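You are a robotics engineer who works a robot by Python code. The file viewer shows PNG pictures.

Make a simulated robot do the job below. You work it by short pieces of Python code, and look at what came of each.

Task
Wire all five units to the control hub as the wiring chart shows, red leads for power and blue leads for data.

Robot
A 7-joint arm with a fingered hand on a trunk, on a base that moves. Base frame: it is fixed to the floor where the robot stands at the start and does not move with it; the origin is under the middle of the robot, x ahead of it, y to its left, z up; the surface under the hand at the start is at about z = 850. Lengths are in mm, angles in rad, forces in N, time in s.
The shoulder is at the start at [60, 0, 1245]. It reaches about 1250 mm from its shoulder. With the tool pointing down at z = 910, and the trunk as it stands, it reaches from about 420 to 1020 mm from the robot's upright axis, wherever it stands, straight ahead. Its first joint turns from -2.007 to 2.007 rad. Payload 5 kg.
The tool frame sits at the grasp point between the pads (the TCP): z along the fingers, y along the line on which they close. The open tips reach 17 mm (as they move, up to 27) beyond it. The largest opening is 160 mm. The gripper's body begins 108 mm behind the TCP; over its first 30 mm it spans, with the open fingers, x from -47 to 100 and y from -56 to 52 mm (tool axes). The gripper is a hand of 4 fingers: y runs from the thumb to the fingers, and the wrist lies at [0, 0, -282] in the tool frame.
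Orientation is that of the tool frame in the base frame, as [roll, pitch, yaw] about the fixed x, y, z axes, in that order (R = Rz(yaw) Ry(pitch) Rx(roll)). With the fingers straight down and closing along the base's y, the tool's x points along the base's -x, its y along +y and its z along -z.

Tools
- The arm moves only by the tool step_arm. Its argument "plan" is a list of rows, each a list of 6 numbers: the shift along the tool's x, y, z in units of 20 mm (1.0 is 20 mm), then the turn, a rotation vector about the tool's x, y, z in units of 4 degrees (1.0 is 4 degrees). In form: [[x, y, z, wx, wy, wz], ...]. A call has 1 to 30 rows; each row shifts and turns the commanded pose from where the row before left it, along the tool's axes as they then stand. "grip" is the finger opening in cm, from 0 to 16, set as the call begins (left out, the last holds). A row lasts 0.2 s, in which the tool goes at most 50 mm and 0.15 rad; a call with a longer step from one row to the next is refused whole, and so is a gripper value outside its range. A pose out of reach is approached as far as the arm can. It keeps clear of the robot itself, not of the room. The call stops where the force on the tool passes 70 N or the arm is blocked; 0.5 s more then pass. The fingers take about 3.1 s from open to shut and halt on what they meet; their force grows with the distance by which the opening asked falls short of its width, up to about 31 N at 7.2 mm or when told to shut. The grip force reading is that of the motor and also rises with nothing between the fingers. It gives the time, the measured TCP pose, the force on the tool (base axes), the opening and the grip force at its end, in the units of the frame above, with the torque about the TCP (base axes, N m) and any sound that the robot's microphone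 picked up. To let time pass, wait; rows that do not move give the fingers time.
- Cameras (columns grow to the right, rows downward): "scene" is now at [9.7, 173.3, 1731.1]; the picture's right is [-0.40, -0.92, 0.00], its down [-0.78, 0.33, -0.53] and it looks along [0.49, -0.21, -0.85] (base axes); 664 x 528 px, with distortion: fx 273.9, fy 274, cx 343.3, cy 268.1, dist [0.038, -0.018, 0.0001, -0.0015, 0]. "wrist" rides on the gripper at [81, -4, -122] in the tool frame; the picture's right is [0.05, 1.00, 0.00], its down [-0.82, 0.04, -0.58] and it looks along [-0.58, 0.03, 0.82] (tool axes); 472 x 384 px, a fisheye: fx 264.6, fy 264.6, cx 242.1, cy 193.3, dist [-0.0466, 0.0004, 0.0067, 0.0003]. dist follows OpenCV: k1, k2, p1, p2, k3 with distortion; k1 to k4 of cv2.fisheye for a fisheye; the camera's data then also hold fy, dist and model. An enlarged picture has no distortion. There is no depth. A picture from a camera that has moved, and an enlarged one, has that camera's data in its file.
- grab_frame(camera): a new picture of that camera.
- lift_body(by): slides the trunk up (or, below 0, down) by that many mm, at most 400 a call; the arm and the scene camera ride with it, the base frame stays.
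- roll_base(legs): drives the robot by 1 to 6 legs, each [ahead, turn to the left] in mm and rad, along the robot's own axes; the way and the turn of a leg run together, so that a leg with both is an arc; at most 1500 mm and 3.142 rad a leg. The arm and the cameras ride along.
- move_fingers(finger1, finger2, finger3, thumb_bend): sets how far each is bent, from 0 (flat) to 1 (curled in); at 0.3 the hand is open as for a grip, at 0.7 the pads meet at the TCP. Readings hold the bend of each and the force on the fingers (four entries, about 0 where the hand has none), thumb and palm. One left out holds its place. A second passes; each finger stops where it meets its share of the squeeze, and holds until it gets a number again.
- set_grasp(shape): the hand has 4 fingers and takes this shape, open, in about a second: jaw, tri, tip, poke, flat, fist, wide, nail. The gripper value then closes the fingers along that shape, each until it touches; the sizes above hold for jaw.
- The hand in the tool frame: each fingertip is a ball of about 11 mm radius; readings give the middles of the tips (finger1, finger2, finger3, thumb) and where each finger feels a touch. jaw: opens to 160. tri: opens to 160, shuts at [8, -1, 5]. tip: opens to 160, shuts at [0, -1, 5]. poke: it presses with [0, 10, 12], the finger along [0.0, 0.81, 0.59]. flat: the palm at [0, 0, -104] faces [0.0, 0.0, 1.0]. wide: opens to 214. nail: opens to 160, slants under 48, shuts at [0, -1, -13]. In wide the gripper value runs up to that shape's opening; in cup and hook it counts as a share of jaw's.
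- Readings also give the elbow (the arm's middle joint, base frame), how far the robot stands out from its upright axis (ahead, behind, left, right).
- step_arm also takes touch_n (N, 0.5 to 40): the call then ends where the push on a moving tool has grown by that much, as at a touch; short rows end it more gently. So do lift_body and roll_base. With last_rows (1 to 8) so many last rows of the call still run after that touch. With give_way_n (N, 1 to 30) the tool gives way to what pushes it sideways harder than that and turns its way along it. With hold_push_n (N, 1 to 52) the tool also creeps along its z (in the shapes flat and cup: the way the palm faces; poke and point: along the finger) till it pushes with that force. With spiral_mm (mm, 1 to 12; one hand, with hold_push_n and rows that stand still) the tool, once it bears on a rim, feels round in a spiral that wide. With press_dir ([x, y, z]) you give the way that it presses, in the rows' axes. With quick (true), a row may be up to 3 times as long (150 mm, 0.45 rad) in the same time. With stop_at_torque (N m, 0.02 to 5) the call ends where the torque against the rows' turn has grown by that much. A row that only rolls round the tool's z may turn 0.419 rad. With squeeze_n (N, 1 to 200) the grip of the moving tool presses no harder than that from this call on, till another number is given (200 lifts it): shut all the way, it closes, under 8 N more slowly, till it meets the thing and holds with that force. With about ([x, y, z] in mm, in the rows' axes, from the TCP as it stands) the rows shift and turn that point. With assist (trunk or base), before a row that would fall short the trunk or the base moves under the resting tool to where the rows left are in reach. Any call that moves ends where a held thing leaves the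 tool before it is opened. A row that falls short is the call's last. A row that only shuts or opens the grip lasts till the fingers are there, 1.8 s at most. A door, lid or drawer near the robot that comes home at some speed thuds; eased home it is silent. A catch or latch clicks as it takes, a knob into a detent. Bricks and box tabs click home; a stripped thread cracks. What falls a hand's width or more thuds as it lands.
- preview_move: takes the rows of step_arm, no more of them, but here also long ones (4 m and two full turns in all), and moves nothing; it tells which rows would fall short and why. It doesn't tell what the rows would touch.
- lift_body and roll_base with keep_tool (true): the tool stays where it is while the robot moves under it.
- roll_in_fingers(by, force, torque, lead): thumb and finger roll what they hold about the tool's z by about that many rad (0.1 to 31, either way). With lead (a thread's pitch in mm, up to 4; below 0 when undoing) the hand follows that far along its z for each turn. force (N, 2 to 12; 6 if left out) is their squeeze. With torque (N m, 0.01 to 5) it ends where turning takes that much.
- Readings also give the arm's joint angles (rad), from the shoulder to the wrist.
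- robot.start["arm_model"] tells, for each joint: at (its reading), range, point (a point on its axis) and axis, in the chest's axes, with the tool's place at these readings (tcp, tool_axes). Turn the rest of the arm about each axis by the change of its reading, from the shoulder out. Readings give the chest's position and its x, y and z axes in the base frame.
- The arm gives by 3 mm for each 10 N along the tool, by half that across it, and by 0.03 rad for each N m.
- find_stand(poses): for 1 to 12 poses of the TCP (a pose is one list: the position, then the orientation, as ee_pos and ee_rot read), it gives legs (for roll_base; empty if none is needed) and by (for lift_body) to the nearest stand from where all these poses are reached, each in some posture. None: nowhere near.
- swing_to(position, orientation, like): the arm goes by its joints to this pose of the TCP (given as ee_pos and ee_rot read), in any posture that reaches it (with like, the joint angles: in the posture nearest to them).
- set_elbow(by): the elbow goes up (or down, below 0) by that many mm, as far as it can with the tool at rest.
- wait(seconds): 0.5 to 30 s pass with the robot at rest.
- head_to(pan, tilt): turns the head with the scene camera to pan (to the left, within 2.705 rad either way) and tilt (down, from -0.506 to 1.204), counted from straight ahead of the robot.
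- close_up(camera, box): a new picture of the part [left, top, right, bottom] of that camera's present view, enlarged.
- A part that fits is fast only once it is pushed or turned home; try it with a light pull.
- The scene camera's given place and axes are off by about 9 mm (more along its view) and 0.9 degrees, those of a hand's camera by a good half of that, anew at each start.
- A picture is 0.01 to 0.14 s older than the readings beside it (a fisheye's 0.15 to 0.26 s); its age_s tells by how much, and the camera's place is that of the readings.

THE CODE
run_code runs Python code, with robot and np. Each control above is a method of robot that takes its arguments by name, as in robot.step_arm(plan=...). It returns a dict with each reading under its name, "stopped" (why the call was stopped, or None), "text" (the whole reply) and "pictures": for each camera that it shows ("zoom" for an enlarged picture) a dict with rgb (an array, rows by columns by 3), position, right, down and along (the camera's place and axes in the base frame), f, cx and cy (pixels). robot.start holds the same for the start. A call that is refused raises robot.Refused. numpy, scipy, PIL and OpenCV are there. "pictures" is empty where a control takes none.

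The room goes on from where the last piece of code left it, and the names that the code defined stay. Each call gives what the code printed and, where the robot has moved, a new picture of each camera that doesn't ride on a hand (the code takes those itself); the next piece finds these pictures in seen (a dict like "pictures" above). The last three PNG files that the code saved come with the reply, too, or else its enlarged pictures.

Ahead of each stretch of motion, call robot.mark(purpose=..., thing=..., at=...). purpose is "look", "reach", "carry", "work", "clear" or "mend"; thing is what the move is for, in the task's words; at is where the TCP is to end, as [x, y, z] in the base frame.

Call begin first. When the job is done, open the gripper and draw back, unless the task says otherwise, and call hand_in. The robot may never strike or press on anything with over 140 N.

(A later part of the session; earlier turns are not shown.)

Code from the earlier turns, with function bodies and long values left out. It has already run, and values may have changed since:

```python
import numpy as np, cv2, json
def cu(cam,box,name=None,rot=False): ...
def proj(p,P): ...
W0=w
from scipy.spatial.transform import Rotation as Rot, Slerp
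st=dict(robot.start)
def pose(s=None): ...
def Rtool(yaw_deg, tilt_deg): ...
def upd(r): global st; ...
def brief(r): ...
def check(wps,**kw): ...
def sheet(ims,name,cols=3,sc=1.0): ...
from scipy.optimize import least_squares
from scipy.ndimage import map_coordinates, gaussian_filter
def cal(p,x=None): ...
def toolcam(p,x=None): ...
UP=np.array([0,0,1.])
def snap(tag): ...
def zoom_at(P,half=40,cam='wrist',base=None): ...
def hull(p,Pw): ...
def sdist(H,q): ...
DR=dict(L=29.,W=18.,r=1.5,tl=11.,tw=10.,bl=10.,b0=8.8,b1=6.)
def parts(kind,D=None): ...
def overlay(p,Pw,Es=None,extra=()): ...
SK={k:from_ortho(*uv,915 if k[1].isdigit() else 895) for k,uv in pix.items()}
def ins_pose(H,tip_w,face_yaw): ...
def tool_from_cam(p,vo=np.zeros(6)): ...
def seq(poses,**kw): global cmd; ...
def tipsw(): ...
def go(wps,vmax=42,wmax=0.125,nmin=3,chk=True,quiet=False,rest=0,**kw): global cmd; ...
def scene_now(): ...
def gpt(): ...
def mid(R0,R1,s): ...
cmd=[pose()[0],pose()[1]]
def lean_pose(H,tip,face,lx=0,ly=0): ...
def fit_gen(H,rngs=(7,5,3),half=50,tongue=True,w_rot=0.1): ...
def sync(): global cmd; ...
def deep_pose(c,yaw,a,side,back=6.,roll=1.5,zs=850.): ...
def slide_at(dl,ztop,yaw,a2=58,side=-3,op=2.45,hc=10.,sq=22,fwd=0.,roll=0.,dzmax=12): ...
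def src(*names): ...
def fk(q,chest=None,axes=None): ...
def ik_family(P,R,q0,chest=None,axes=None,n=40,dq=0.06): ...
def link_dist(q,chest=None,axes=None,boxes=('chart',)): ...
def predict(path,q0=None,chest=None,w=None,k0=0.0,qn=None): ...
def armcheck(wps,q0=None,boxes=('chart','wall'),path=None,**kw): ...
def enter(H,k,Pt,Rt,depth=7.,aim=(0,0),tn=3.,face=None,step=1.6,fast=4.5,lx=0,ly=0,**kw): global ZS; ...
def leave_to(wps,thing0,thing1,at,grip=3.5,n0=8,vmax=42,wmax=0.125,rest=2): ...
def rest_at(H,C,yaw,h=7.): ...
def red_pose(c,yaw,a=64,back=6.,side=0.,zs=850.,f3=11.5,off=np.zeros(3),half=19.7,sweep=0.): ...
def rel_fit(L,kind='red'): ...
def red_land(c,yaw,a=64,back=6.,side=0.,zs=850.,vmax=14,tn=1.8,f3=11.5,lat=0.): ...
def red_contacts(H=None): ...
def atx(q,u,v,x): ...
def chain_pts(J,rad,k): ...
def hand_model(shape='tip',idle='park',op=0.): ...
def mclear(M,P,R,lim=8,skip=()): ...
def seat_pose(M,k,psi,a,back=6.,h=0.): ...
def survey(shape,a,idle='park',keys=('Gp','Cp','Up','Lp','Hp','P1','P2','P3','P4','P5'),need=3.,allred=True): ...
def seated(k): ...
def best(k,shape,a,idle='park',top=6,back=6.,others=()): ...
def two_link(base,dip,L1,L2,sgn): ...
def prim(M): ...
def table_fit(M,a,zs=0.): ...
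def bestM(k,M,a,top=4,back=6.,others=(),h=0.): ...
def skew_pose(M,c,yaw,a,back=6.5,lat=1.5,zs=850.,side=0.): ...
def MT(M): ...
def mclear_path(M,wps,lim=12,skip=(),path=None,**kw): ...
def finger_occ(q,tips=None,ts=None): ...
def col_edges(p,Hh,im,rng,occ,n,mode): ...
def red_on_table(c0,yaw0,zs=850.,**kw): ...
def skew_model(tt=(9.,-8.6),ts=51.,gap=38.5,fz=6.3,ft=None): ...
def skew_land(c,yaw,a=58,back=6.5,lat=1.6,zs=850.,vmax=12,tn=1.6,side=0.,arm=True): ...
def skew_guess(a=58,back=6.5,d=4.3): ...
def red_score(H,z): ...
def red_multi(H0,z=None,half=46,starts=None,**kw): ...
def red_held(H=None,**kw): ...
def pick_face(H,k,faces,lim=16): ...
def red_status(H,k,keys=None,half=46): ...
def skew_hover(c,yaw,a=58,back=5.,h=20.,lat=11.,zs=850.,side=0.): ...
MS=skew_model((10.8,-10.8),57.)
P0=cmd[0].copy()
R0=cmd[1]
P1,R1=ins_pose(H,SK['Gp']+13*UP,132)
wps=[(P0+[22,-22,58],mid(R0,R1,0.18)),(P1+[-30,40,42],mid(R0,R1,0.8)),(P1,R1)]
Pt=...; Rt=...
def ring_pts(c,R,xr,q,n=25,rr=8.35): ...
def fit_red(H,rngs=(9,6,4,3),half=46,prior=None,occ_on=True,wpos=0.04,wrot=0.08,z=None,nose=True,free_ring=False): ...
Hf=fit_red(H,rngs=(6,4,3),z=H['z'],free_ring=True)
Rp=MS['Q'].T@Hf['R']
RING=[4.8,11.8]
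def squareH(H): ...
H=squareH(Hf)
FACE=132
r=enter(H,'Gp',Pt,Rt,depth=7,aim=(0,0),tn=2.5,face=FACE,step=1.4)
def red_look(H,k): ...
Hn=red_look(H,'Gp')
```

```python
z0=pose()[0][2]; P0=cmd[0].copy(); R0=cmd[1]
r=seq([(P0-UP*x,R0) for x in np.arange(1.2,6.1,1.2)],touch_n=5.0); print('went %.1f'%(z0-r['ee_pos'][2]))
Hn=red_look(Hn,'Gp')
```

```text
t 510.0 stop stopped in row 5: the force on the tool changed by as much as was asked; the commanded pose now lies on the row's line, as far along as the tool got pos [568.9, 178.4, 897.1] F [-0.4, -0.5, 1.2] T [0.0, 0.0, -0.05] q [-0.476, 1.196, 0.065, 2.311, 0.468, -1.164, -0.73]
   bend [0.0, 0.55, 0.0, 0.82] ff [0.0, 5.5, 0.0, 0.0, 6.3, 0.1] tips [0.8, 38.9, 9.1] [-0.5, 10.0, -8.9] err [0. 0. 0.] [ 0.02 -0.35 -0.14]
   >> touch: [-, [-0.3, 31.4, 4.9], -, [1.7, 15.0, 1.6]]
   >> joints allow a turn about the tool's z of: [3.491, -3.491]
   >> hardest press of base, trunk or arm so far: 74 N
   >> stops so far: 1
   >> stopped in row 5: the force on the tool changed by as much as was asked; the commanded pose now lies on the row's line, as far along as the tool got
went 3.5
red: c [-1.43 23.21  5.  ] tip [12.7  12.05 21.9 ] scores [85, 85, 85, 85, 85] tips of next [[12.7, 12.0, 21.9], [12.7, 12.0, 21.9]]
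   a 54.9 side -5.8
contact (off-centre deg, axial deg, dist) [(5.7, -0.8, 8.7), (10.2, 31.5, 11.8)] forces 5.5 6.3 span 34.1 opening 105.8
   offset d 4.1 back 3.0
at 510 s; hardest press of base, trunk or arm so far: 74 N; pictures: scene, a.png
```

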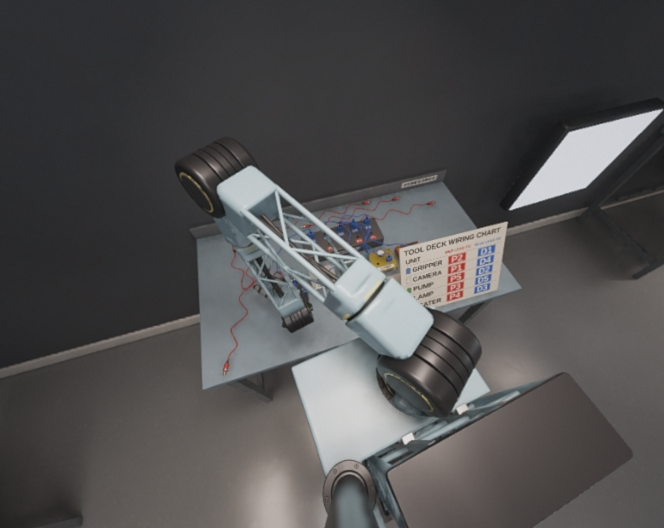

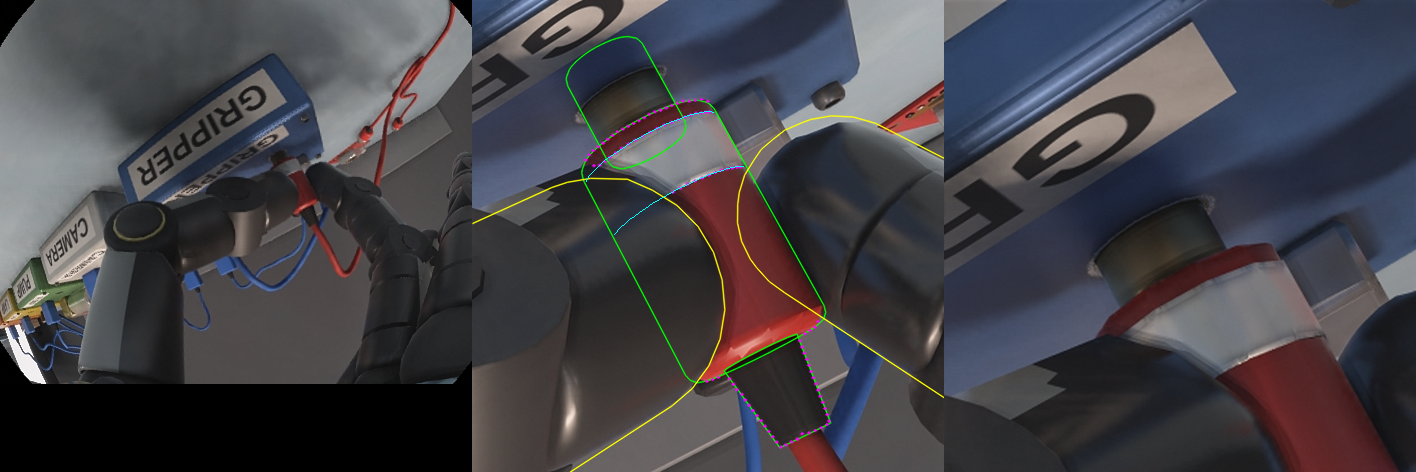

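```python
z0=pose()[0][2]; P0=cmd[0].copy(); R0=cmd[1]
r=seq([(P0-UP*x,R0) for x in np.arange(1.5,10.6,1.5)],touch_n=16.0); print('went %.1f'%(z0-r['ee_pos'][2]))
Hn=red_look(Hn,'Gp')
```

```text
t 511.8 stop None pos [569.2, 177.4, 889.8] F [-3.6, -0.5, 7.0] T [0.08, -0.06, 0.03] q [-0.476, 1.216, 0.061, 2.299, 0.461, -1.176, -0.721]
   bend [0.0, 0.55, 0.0, 0.83] ff [0.1, 6.2, 0.0, 0.0, 9.2, 0.1] tips [0.1, 40.0, 8.6] [0.0, 10.8, -10.9] err [ 0.3 -1.   3.2] [ 0.24 -0.54 -0.17]
   >> touch: [-, [-1.2, 32.8, 4.7], -, [1.0, 14.5, 3.6]]
   >> joints allow a turn about the tool's z of: [3.491, -3.491]
   >> hardest press of base, trunk or arm so far: 74 N
   >> stops so far: 1
went 7.3
red: c [-5.67 26.61  1.96] tip [ 8.92 16.   18.83] scores [51, -26, -56, -90, -141] tips of next [[10.7, 13.0, 25.8], [1.4, 20.2, 33.5]]
   a 53.7 side -4.7
contact (off-centre deg, axial deg, dist) [(10.3, -2.3, 8.3), (20.0, 36.4, 15.0)] forces 6.2 9.2 span 35.1 opening 104.6
   offset d 5.8 back -1.8
at 512 s; hardest press of base, trunk or arm so far: 74 N; pictures: scene, a.png
```

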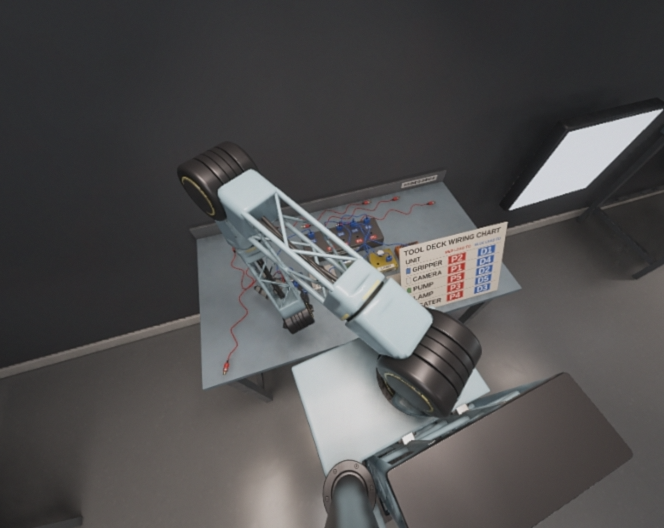

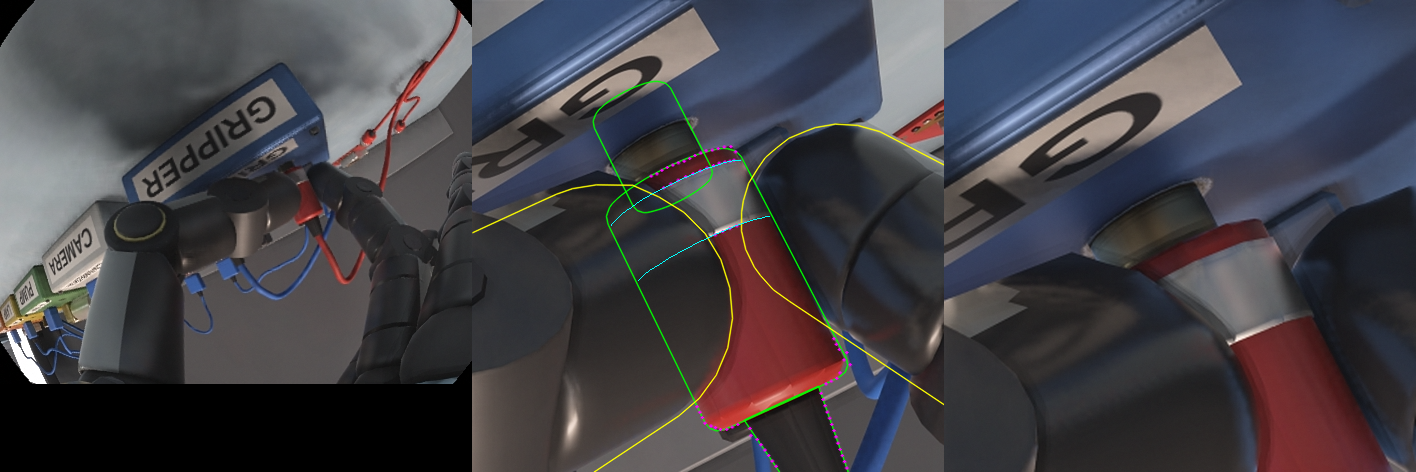

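```python
def shoulder_pose(k,depth,axis_xy=None,up=2.5,F=None,off=np.zeros(3)):
    """tool position, at the present orientation, that puts thumb and finger over the plug's shoulder"""
    t=np.array(st['fingertips']); R=pose()[1]; T=t[3]*[0,1,1]; F=np.array([0,T[1]+np.sqrt(28.6**2-(8.5-T[2])**2),8.5]) if F is None else F
    e=R@(F-T); e[2]=0; L=np.linalg.norm(e); e/=L; top=SK[k]+UP*(10.7-depth+28-1.5)
    if axis_xy is not None: top[:2]=axis_xy
    Tw=top-e*(L/2+0.95)+UP*(9.35+up); Fw=Tw+R@(F-T); print('thumb over finger by %.1f, span %.1f'%(Tw[2]-Fw[2],L),'finger y',F[1])
    return Tw-R@T-off,e
P0=pose()[0]; R0=cmd[1]
robot.mark(purpose='reach',thing="the same red plug, by its shoulder",at=[float(v) for v in P0+UP*22])
r=seq([(cmd[0]+UP*2.8+[-0.5,0,0],R0)])
r=upd(robot.move_fingers(finger2=0.51)); brief(r)
w=snap('x'); Hn=red_held(Hn,nose=False,starts=((0,0,0),(0,-5,0),(0,5,0),(0,0,4),(0,0,-4),(2,0,0),(-2,0,0))); Pt,Rt=tool_from_cam(w)
P,R=pose(); print('plug c',P+R@Hn['c']-SK['Gp'],'axis',np.degrees((R@Hn['R'][:,0])[:2]),'tip',P+R@Hn['tip']-SK['Gp']); print(tipsw()[[3,1]]-SK['Gp'])
sheet([w,Hn['im'],zoom_at(SK['Gp']+3*UP,26,base=cal(w))],'a.png',3)
```

```text
t 512.3 stop None pos [569.8, 178.4, 890.3] F [-1.0, -0.4, 1.1] T [0.04, 0.0, 0.01] q [-0.476, 1.213, 0.063, 2.3, 0.464, -1.173, -0.724]
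   bend [0.0, 0.55, 0.0, 0.83] ff [0.1, 5.6, 0.1, 0.0, 6.7, 0.2] tips [0.1, 40.0, 8.6] [-0.2, 9.6, -9.8] err [1.4 0.  0.9] [ 0.1  -0.47 -0.21]
   >> touch: [-, [-1.2, 32.3, 5.0], -, [1.9, 13.5, 3.2]]
   >> joints allow a turn about the tool's z of: [3.491, -3.491]
   >> hardest press of base, trunk or arm so far: 74 N
   >> stops so far: 1
t 513.5 stop None pos [569.4, 178.3, 889.5] F [-0.92, -0.7, 0.61] T [-0.01, 0.01, 0.01] q [-0.478, 1.215, 0.061, 2.299, 0.464, -1.171, -0.726]
   bend [0.0, 0.52, 0.0, 0.83] ff [0.0, 0.1, 0.0, 0.0, 1.2, 0.0] tips [-0.1, 45.6, 9.0] [-0.2, 9.6, -9.8] err [ 1.  -0.1  0.1] [-0.04 -0.46 -0.22]
   >> touch: [-, -, -, [-1.1, 17.2, 1.3]]
   >> hardest press of base, trunk or arm so far: 74 N
   >> stops so far: 1
red: c [-6.29 26.58  1.72] tip [ 8.63 15.41 17.93] scores [40, 40, 40, 40, 40, 40, 38] tips of next [[8.6, 15.4, 17.9], [8.6, 15.4, 17.9]]
   a 52.6 side -6.5
contact (off-centre deg, axial deg, dist) [(19.8, 14.2, 13.5)] forces 0.1 1.2 span 40.6 opening 104.6
   offset d 6.3 back -1.9
plug c [ 1.42 -2.11 17.2 ] axis [-2.    2.18] tip [ 0.56 -1.17 -7.47]
[[-17.96 -10.5   13.75]
 [ 12.54  16.04  17.6 ]]
at 514 s; hardest press of base, trunk or arm so far: 74 N; pictures: scene, a.png
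```

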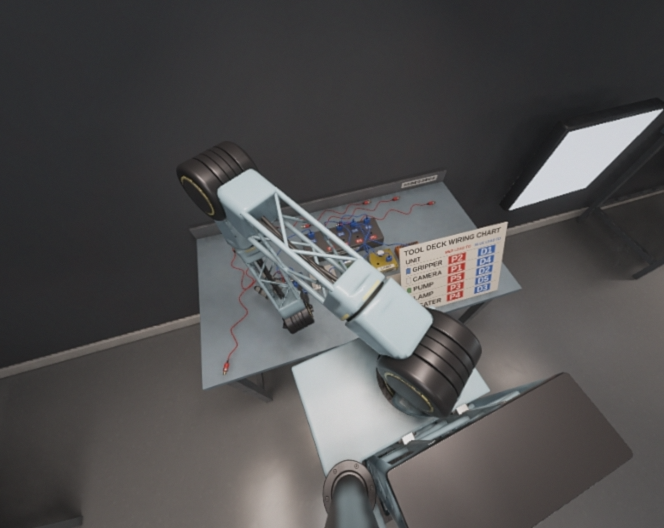

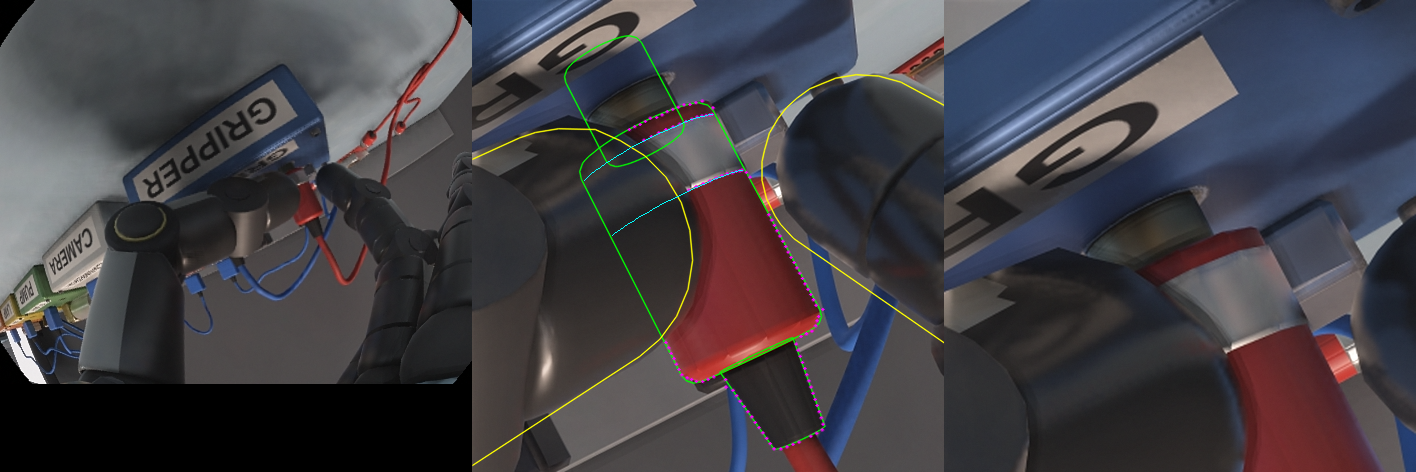

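```python
sync(); P0=cmd[0].copy(); R0=cmd[1]; cw=P0+R0@Hn['c']; dep=10.7+14-(cw-SK['Gp'])[2]; print(dep)
Ps,e=shoulder_pose('Gp',dep,axis_xy=SK['Gp'][:2]+[0.7,-2.0],up=2.0); D=Ps-P0; print(D,e,D@e)
lat=D*[1,1,0]; along=e*(lat@e); perp=lat-along
poses=[(P0-e*1.0+UP*4,R0),(P0-e*1.2+UP*(D[2]-8)+perp*0.2,R0),(P0+UP*(D[2]+0.3)+perp*0.7,R0),(Ps+UP*0.5,R0),(Ps,R0)]
r=seq(poses)
r=upd(robot.move_fingers(finger2=0.585)); brief(r); print(tipsw()[[3,1]]-SK['Gp'])
w=snap('x'); Hs=dict(kind='red',R=Hn['R'],c=Hn['c']-R0.T@(pose()[0]-P0)); Hn=red_held(Hs,nose=False,starts=((0,0,0),(0,-5,0),(0,5,0),(0,0,4),(0,0,-4),(2,0,0),(-2,0,0)))
P,R=pose(); print('plug c',P+R@Hn['c']-SK['Gp'],'axis',np.degrees((R@Hn['R'][:,0])[:2]),'balls in plug frame',[Hn['R'].T@(np.array(st['fingertips'][i])-Hn['c']) for i in (3,1)])
sheet([w,Hn['im'],cu('wrist',[235,120,355,240])],'a.png',3)
```

```text
7.500573601028872
thumb over finger by 2.3, span 28.5 finger y 31.578853473281995
[ 6.16 -0.14 27.41] [0.83 0.56 0.  ] 5.029323489849485
t 514.8 stop None pos [573.5, 178.3, 918.5] F [-3.3, -0.2, 1.3] T [0.02, 0.0, 0.03] q [-0.476, 1.145, 0.059, 2.334, 0.468, -1.136, -0.738]
   bend [0.0, 0.51, 0.0, 0.83] ff [0.1, 0.0, 0.1, 0.0, 3.2, 0.0] tips [0.4, 47.5, 6.7] [0.0, 10.8, -10.5] err [-2.06  0.14  1.59] [ 0.   -0.    0.11]
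   >> touch: [-, -, -, [6.0, 13.7, 3.3]]
   >> joints allow a turn about the tool's z of: [3.665, -3.665]
   >> hardest press of base, trunk or arm so far: 74 N
   >> stops so far: 1
t 516.0 stop None pos [574.3, 179.4, 917.9] F [-3.07, -0.37, 1.78] T [0.03, 0.02, 0.02] q [-0.476, 1.145, 0.059, 2.334, 0.468, -1.136, -0.738]
   bend [0.0, 0.58, 0.0, 0.81] ff [0.1, 4.1, 0.0, 0.1, 8.1, 0.0] tips [-0.2, 35.6, 5.6] [-0.6, 8.9, -9.9] err [-1.26  1.24  0.99] [ 0.06 -0.08  0.18]
   >> touch: [-, [-1.2, 26.9, 5.4], -, [7.3, 12.8, 4.9]]
   >> hardest press of base, trunk or arm so far: 74 N
   >> stops so far: 1
[[-13.3  -10.2   42.12]
 [ 10.23   9.71  43.78]]
red: c [11.91 12.2  19.3 ] tip [27.05 -0.98 33.69] scores [106, 106, 106, 106, 105, 105, 105] tips of next [[27.0, -1.0, 33.7], [27.0, -1.0, 33.7]]
   a 51.1 side -12.7
contact (off-centre deg, axial deg, dist) [(22.3, 26.5, 8.8), (2.3, 41.4, 17.2)] forces 4.1 8.1 span 30.9 opening 105.8
   offset d 5.1 back 25.4
plug c [ 3.29 -0.3  16.7 ] axis [-7.43 -0.82] balls in plug frame [array([-22.92,  21.48,   5.78]), array([-27.89,  -8.98,   4.82])]
at 516 s; hardest press of base, trunk or arm so far: 74 N; pictures: scene, a.png
```

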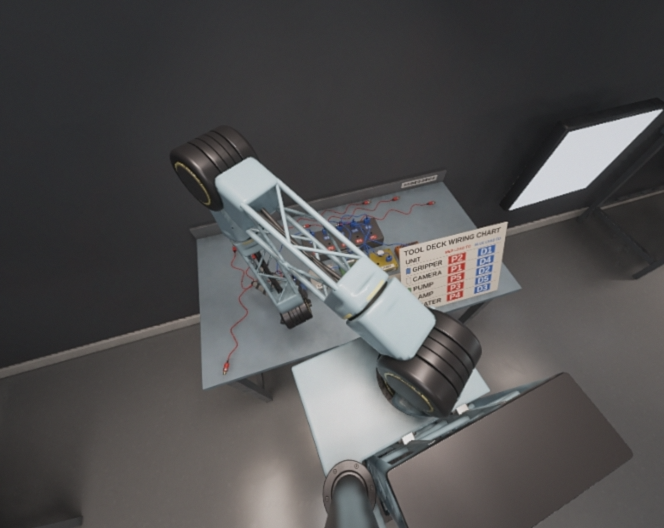

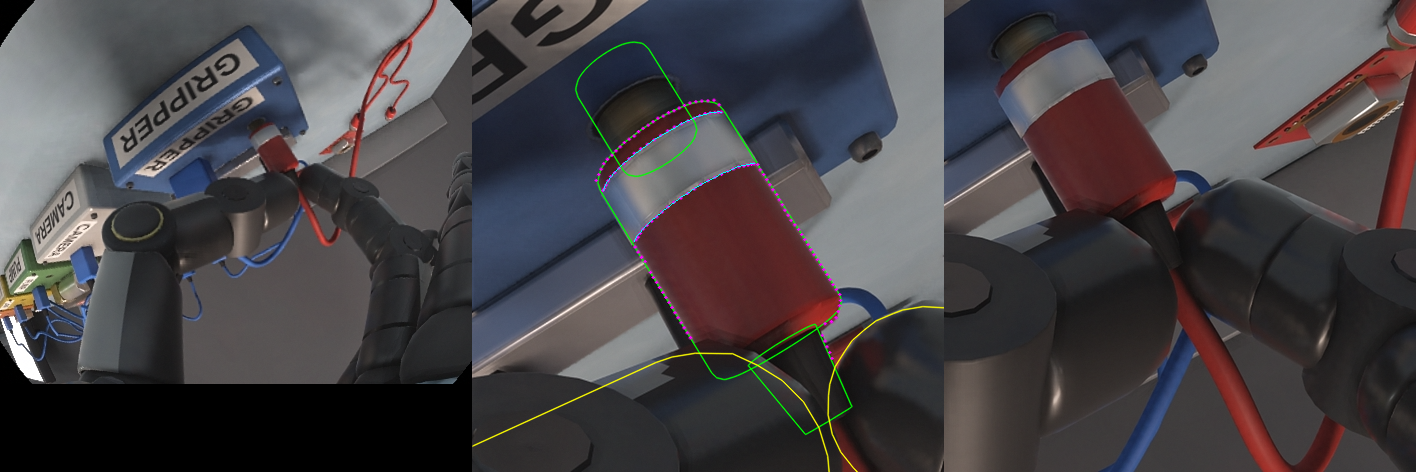

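```python
tc=st['touch']; t=np.array(st['fingertips']); P,R=pose()
for i in (3,1): print('touch in plug frame',Hn['R'].T@(np.array(tc[i])-Hn['c']),'world-SK',P+R@np.array(tc[i])-SK['Gp'])
print('rear face centre',P+R@(Hn['c']-14*Hn['R'][:,0])-SK['Gp'])
es=lambda s,sg:np.array([0,sg*np.sin(np.radians(s)),np.cos(np.radians(s))])
for x in (7.7,-7.7):
    n=t[3]+13.4*es(57,1)+8.5*es(-33,1)+[x,0,0]; print(x,n,Hn['R'].T@(n-Hn['c']),P+R@n-SK['Gp'])
z=cu('wrist',[262,148,322,208]); sheet([np.clip(np.asarray(z['rgb']).astype(float)*1.9,0,255)],'a.png',1,2)
S=scene_now(); print(proj(S,SK['Gp']+30*UP))
```

```text
touch in plug frame [-11.54   8.6    4.68] world-SK [-4.64 -2.48 29.4 ]
touch in plug frame [-23.98  -1.78   1.72] world-SK [ 6.54  2.52 40.42]
rear face centre [ 5.1  -0.1  30.58]
7.7 [ 7.1  15.51  4.53] [-13.32   6.68   5.49] [-3.55 -0.56 31.03]
-7.7 [-8.3  15.51  4.53] [-22.76   8.8   -6.49] [  4.16 -10.7   39.69]
[[284.37 285.69]]
at 516 s; hardest press of base, trunk or arm so far: 74 N; pictures: a.png
```

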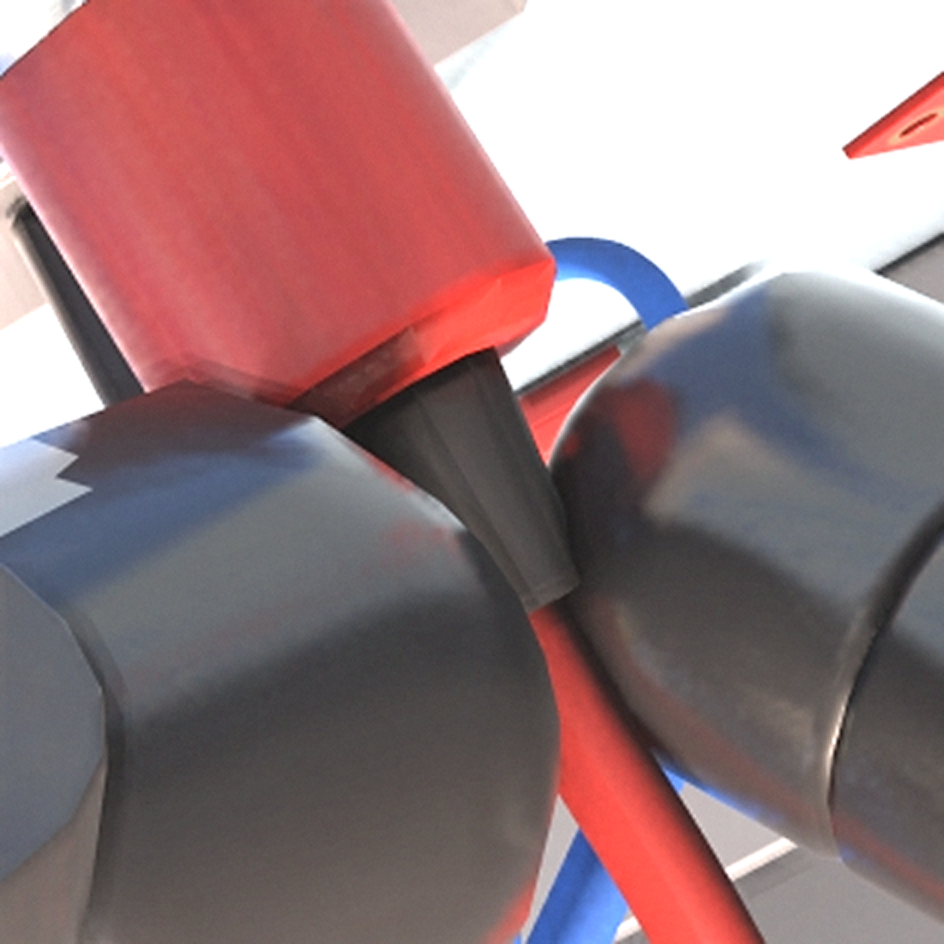

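```python
P0=cmd[0].copy(); R0=cmd[1]; dsh=np.array([-0.8,-0.6,0])*2.8
r=seq([(P0+dsh*0.5+UP*2.2,R0),(P0+dsh+UP*4.2,R0),(P0+dsh+UP*4.2,R0)])
def nail_look(Hn,k,P0,R0):
    w=snap('x'); P,R=pose(); cw=P0+R0@Hn['c']; Hs=dict(kind='red',R=R.T@R0@Hn['R'],c=R.T@(cw-P))
    Hn=red_multi(Hs,nose=False,starts=((0,0,0),(0,-5,0),(0,5,0),(0,0,5),(0,0,-5),(2,0,0),(-2,0,0),(2,0,-5),(-2,0,5))); t=np.array(st['fingertips'])
    n=t[3]+13.4*es(57,1)+8.5*es(-33,1)+[7.7,0,0]; Rf=Hn['R']
    print('plug c',P+R@Hn['c']-SK[k],'axis',np.degrees((R@Rf[:,0])[:2]),'| in plug frame: nail',Rf.T@(n-Hn['c']),'finger',Rf.T@(t[1]-Hn['c']))
    u,v=proj(toolcam(W0),Hn['c']-Rf[:,0]*14)[0]; z=cu('wrist',[int(u-30),int(v-30),int(u-30)+60,int(v-30)+60])
    sheet([w,Hn['im'],np.clip(np.asarray(z['rgb']).astype(float)*1.6,0,255)],'a.png',3); return Hn
Hn=nail_look(Hn,'Gp',P,R)
```

```text
t 517.4 stop stopped in row 3: the held thing left the tool; the commanded pose is now the measured one pos [575.0, 176.3, 921.2] F [-0.4, 0.2, 0.6] T [0.01, 0.03, -0.01] q [-0.475, 1.14, 0.058, 2.34, 0.468, -1.138, -0.737]
   bend [0.0, 0.57, 0.0, 0.81] ff [0.0, 0.0, 0.0, 0.0, 0.0, 0.1] tips [0.7, 35.9, 6.6] [-0.3, 9.9, -9.8] err [0. 0. 0.] [0. 0. 0.]
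   >> joints allow a turn about the tool's z of: [3.665, -3.665]
   >> hardest press of base, trunk or arm so far: 74 N
   >> stops so far: 1
   >> stopped in row 3: the held thing left the tool; the commanded pose is now the measured one
red: c [14.09 10.51 19.09] tip [29.61  0.15 35.28] scores [103, 102, 102, 102, 65, 52, 8, -270, -273] tips of next [[29.6, 0.2, 35.3], [29.6, 0.1, 35.3]]
plug c [ 1.99 -3.28 18.09] axis [-1.83  4.52] | in plug frame: nail [-16.2    2.41   4.66] finger [-27.25 -14.96   3.73]
at 517 s; hardest press of base, trunk or arm so far: 74 N; pictures: scene, a.png
```

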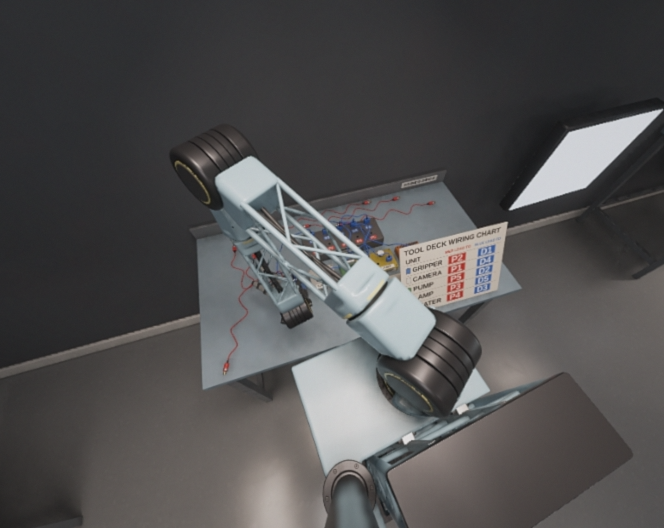

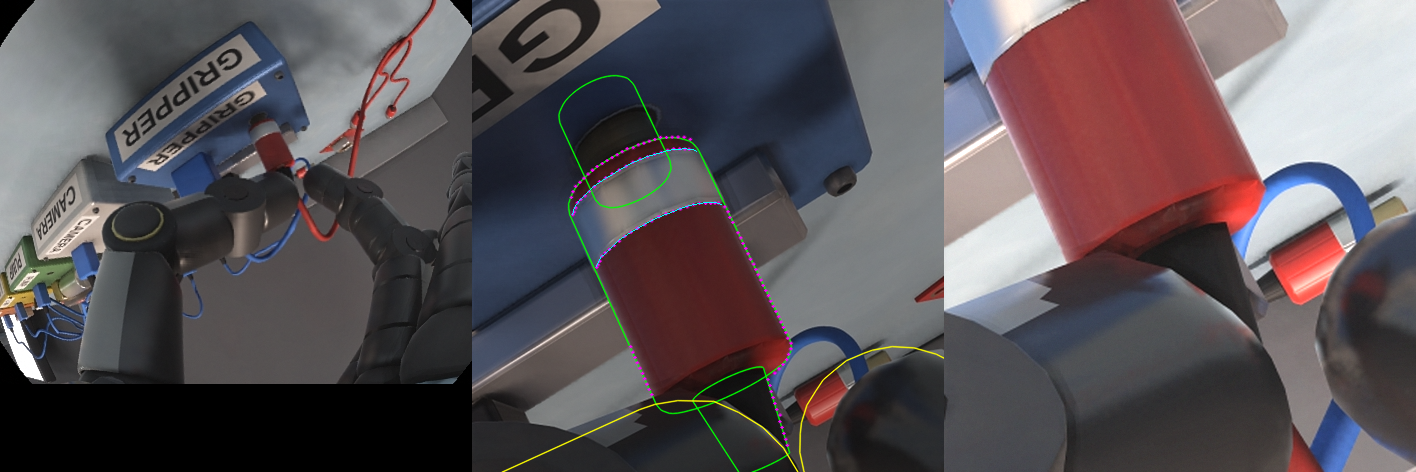

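```python
sync(); P0=cmd[0].copy(); R0=cmd[1]; z0=P0[2]; dl=np.array([-0.8,1.8,0])
robot.mark(purpose='work',thing="red power lead for the gripper, into the gripper's power socket",at=[float(v) for v in P0-UP*7])
xs=np.arange(1.6,17,1.6); r=seq([(P0-UP*x+dl*np.clip((x-3)/5,0,1),R0) for x in xs],touch_n=21); print('went %.1f'%(z0-r['ee_pos'][2]))
Hq=dict(Hn); Hq['c']=Hn['c']-R0.T@UP*4; Hn=nail_look(Hq,'Gp',P0,R0)
```

```text
t 519.9 stop None pos [572.7, 179.5, 908.8] F [0.4, 1.8, 10.6] T [0.2, -0.16, 0.04] q [-0.478, 1.171, 0.059, 2.323, 0.464, -1.157, -0.724]
   bend [0.0, 0.56, 0.0, 0.86] ff [0.1, 5.2, 0.1, 0.0, 5.8, 0.0] tips [0.3, 37.9, 8.1] [0.1, 13.6, -14.4] err [-1.5  1.4  3.6] [ 0.44 -0.2  -0.05]
   >> touch: [-, [0.9, 29.7, 8.2], -, [3.2, 20.8, -1.3]]
   >> joints allow a turn about the tool's z of: [3.491, -3.665]
   >> hardest press of base, trunk or arm so far: 74 N
   >> stops so far: 1
went 12.4
red: c [ 6.31 16.67 13.9 ] tip [20.3   3.41 29.35] scores [81, 80, 80, 80, 80, 80, 80, 80, 79] tips of next [[20.3, 3.4, 29.3], [20.3, 3.4, 29.3]]
plug c [ 2.7  -0.4  16.65] axis [-4.28 -2.37] | in plug frame: nail [-9.73  4.98  9.36] finger [-18.43 -13.01   3.43]
at 520 s; hardest press of base, trunk or arm so far: 74 N; pictures: scene, a.png
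```

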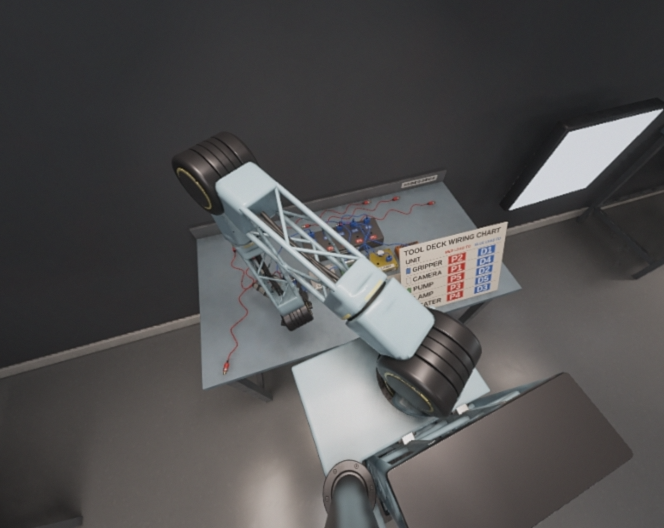

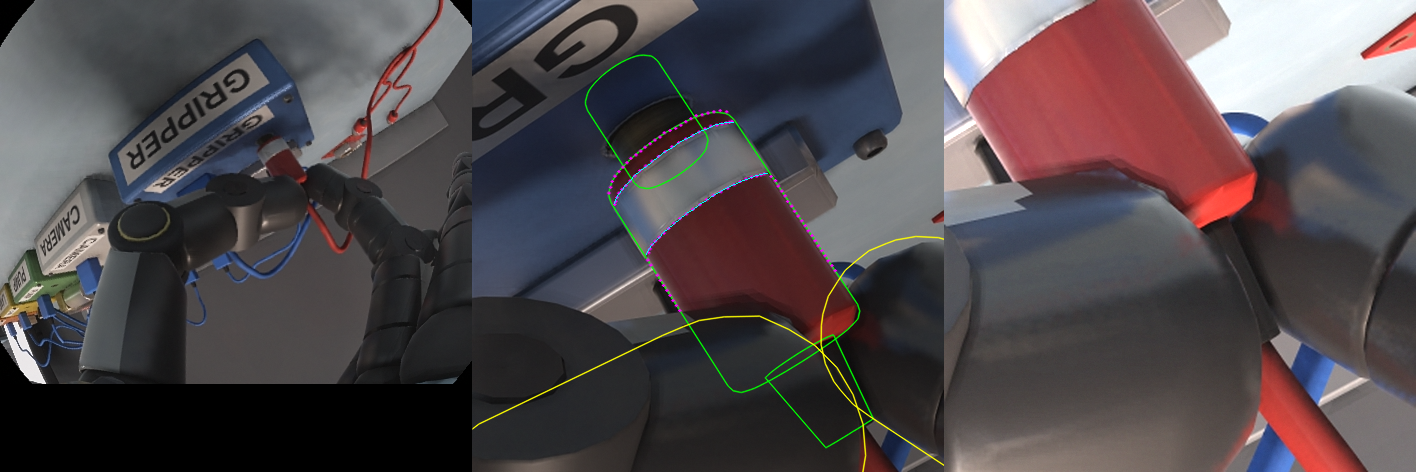

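```python
def normal_model(op=-5.):
    ks,pt,rad,G=hand_model('tip','park',op); return dict(ks=ks,pt=pt,rad=rad,G=G,Q=np.eye(3))
MN=normal_model()
def push_pose(k,psi,lean,h,xy=(0,0)):
    R=Rtool(psi,-lean); return SK[k]+[xy[0],xy[1],h]-R@MN['G'],R
def push_faces(k,faces,leans=(30,),h=34.,lim=20):
    for ln in leans:
        for f in faces: print(ln,f,dict(sorted(mclear(MT(MN),*push_pose(k,f,ln,h),lim=lim).items(),key=lambda x:x[1])[:4]))
push_faces('Gp',(120,132,145))
P0=cmd[0].copy(); R0=cmd[1]; Pr=pose()[0]
robot.mark(purpose='mend',thing="the same red plug, by its shoulder",at=[float(v) for v in Pr+UP*26])
r=seq([(P0+UP*7+[0,-0.5,0],R0),(P0+UP*17+[0,-1,0],R0),(P0+UP*28+[0,-1,0],R0)])
t=np.array(st['fingertips']); print(tipsw()[[3,1]]-SK['Gp']); Hn=nail_look(Hn,'Gp',Pr,R0)
```

```text
30 120 {'f2/post2': 12.0, 'thumb/plugGd': 16.7, 'thumb/unitG': 17.4, 'f2/plate': 17.9}
30 132 {'f2/post2': 14.7, 'thumb/plugGd': 15.2, 'thumb/unitG': 17.4, 'f2/plate': 18.2}
30 145 {'thumb/plugGd': 13.1, 'thumb/unitG': 17.4, 'f2/post2': 17.4, 'f2/plate': 18.6}
t 521.3 stop stopped in row 3: the held thing left the tool; the commanded pose is now the measured one pos [574.0, 178.2, 933.2] F [-0.6, 0.0, -0.8] T [0.0, 0.0, -0.02] q [-0.482, 1.112, 0.056, 2.356, 0.475, -1.126, -0.738]
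   bend [0.0, 0.58, 0.0, 0.81] ff [0.0, 0.0, 0.0, 0.1, 0.0, 0.0] tips [-0.1, 36.2, 5.9] [0.4, 10.1, -10.0] err [0. 0. 0.] [-0.01  0.11  0.05]
   >> joints allow a turn about the tool's z of: [3.84, -3.84]
   >> hardest press of base, trunk or arm so far: 74 N
   >> stops so far: 1
   >> stopped in row 3: the held thing left the tool; the commanded pose is now the measured one
[[-13.56  -9.82  57.49]
 [ 10.48   8.99  59.  ]]
red: c [19.68  4.19 27.65] tip [35.2  -6.4  43.69] scores [99, 97, 89, 86, 83, 67, 20, -138, -226] tips of next [[35.2, -6.4, 43.8], [35.0, -6.7, 43.8]]
plug c [ 1.42 -2.7  18.13] axis [-2.45  4.13] | in plug frame: nail [-27.72   1.76   7.66] finger [-40.27 -15.23   5.94]
at 521 s; hardest press of base, trunk or arm so far: 74 N; pictures: scene, a.png
```

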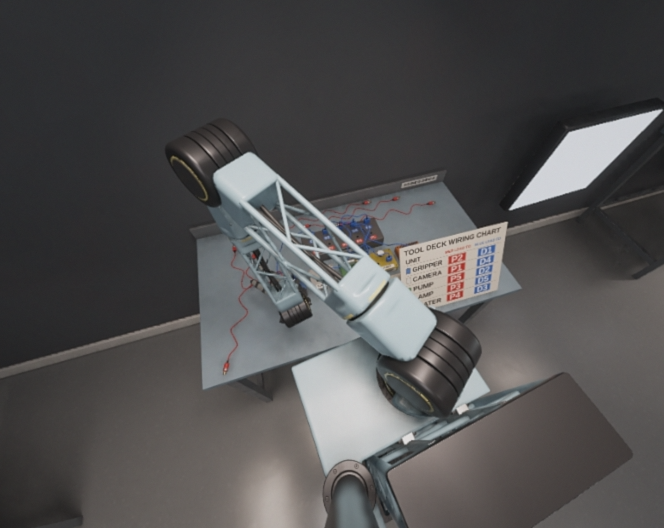

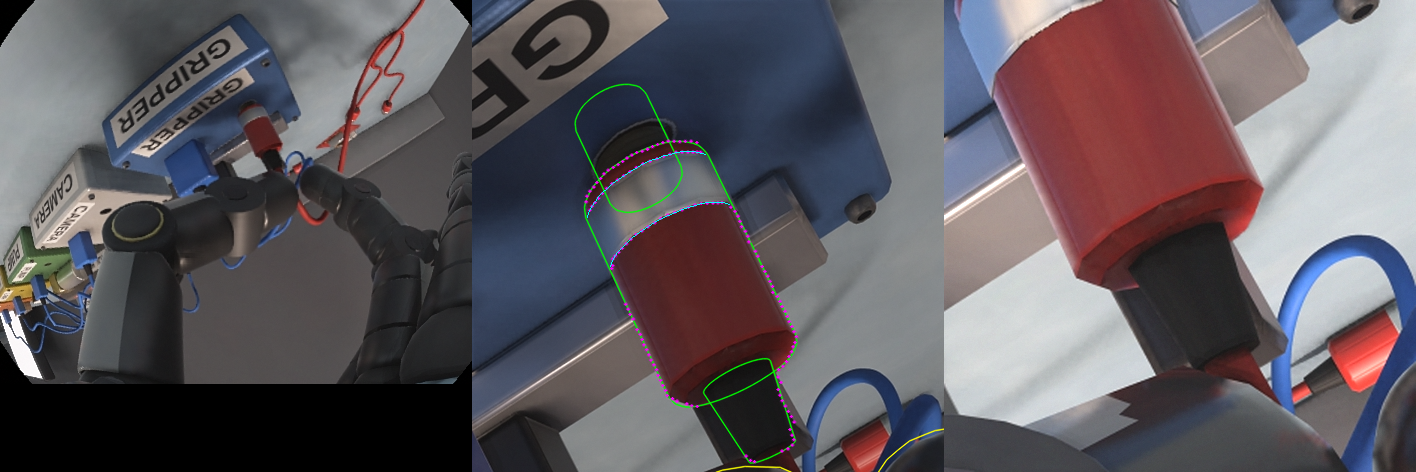

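```python
sync(); P0=cmd[0].copy(); R0=cmd[1]; t=np.array(st['fingertips']); G0=(t[1]+t[3])/2; g0=P0+R0@G0
P1,R1=push_pose('Gp',132,30,54,xy=(2.6,-4.4)); g1=P1+R1@MN['G']; n=6; poses=[]
for i in range(1,n+1):
    s=i/n; R=mid(R0,R1,s); sf=min(1,i/5.); poses.append((g0+(g1-g0)*s-R@(G0+(MN['G']-G0)*sf),R))
print(check([poses[-1]]),mclear_path(MN,None,path=poses[3:],lim=20)); qq=armcheck(None,path=poses)
r=seq(poses+[poses[-1]],grip=1.6,squeeze_n=26); print(r['shape'],r['fingertips'])
def push_look(Hn,k,P0,R0):
    w=snap('x'); P,R=pose(); cw=P0+R0@Hn['c']; Hs=dict(kind='red',R=R.T@R0@Hn['R'],c=R.T@(cw-P))
    Hn=red_multi(Hs,nose=False,starts=((0,0,0),(0,-5,0),(0,5,0),(0,0,5),(0,0,-5),(2,0,0),(-2,0,0),(2,0,-5),(-2,0,5))); Rf=Hn['R']
    top=P+R@(Hn['c']-14*Rf[:,0]); mouth=P+R@Hn['c']; ax=R@Rf[:,0]; mouth=mouth+ax*(SK[k][2]-mouth[2])/ax[2]; g=P+R@gpt()
    print('mouth',mouth-SK[k],'top',top-SK[k],'tips mid',g-SK[k],'depth %.1f'%(38.7-(top-SK[k])[2])); Hn['top']=top; Hn['mouth']=mouth
    u,v=proj(toolcam(W0),Hn['c']-Rf[:,0]*14)[0]; z=cu('wrist',[int(u-40),int(v-40),int(u-40)+80,int(v-40)+80])
    sheet([w,Hn['im'],np.clip(np.asarray(z['rgb']).astype(float)*1.5,0,255)],'a.png',3); return Hn
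Hn=push_look(Hn,'Gp',P0,R0)
```

```text
every row is in reach {'f2/post2': (16.3, '3/3'), 'thumb/plugGd': (17.3, '1/3'), 'thumb/bootGd': (18.7, '1/3')}
arm axis distances {} end q [-0.69  0.97 -0.1   2.07  1.67 -0.44 -1.79] elbow [ 399.  275. 1642.]
t 523.2 stop None pos [586.8, 196.8, 944.6] F [-0.3, 0.4, -0.1] T [-0.01, 0.01, 0.03] q [-0.663, 0.962, -0.068, 2.079, 1.648, -0.461, -1.784]
   bend [0.01, 0.66, 0.01, 0.66] ff [0.0, 0.0, 0.1, 0.0, 0.0, 0.1] tips [-0.1, 18.2, 6.6] [-0.2, -21.3, 4.3] err [ 0.22  2.61 -0.5 ] [0.22 0.15 0.31]
   >> joints allow a turn about the tool's z of: [5.76, -1.222]
   >> hardest press of base, trunk or arm so far: 74 N
   >> stops so far: 1
tip [[30.0, 124.4, -14.6], [-0.1, 18.2, 6.6], [-30.8, 125.0, -15.3], [-0.2, -21.3, 4.3]]
red: c [18.51 -1.37 37.78] tip [32.61 -0.66 58.05] scores [89, 88, 88, 88, 88, 88, 88, -31, -44] tips of next [[32.6, -0.7, 58.1], [32.6, -0.6, 58.1]]
mouth [ 2.19 -0.93  0.  ] top [ 3.32 -3.45 29.52] tips mid [ 3.42 -1.91 52.92] depth 9.2
at 523 s; hardest press of base, trunk or arm so far: 74 N; pictures: scene, a.png
```

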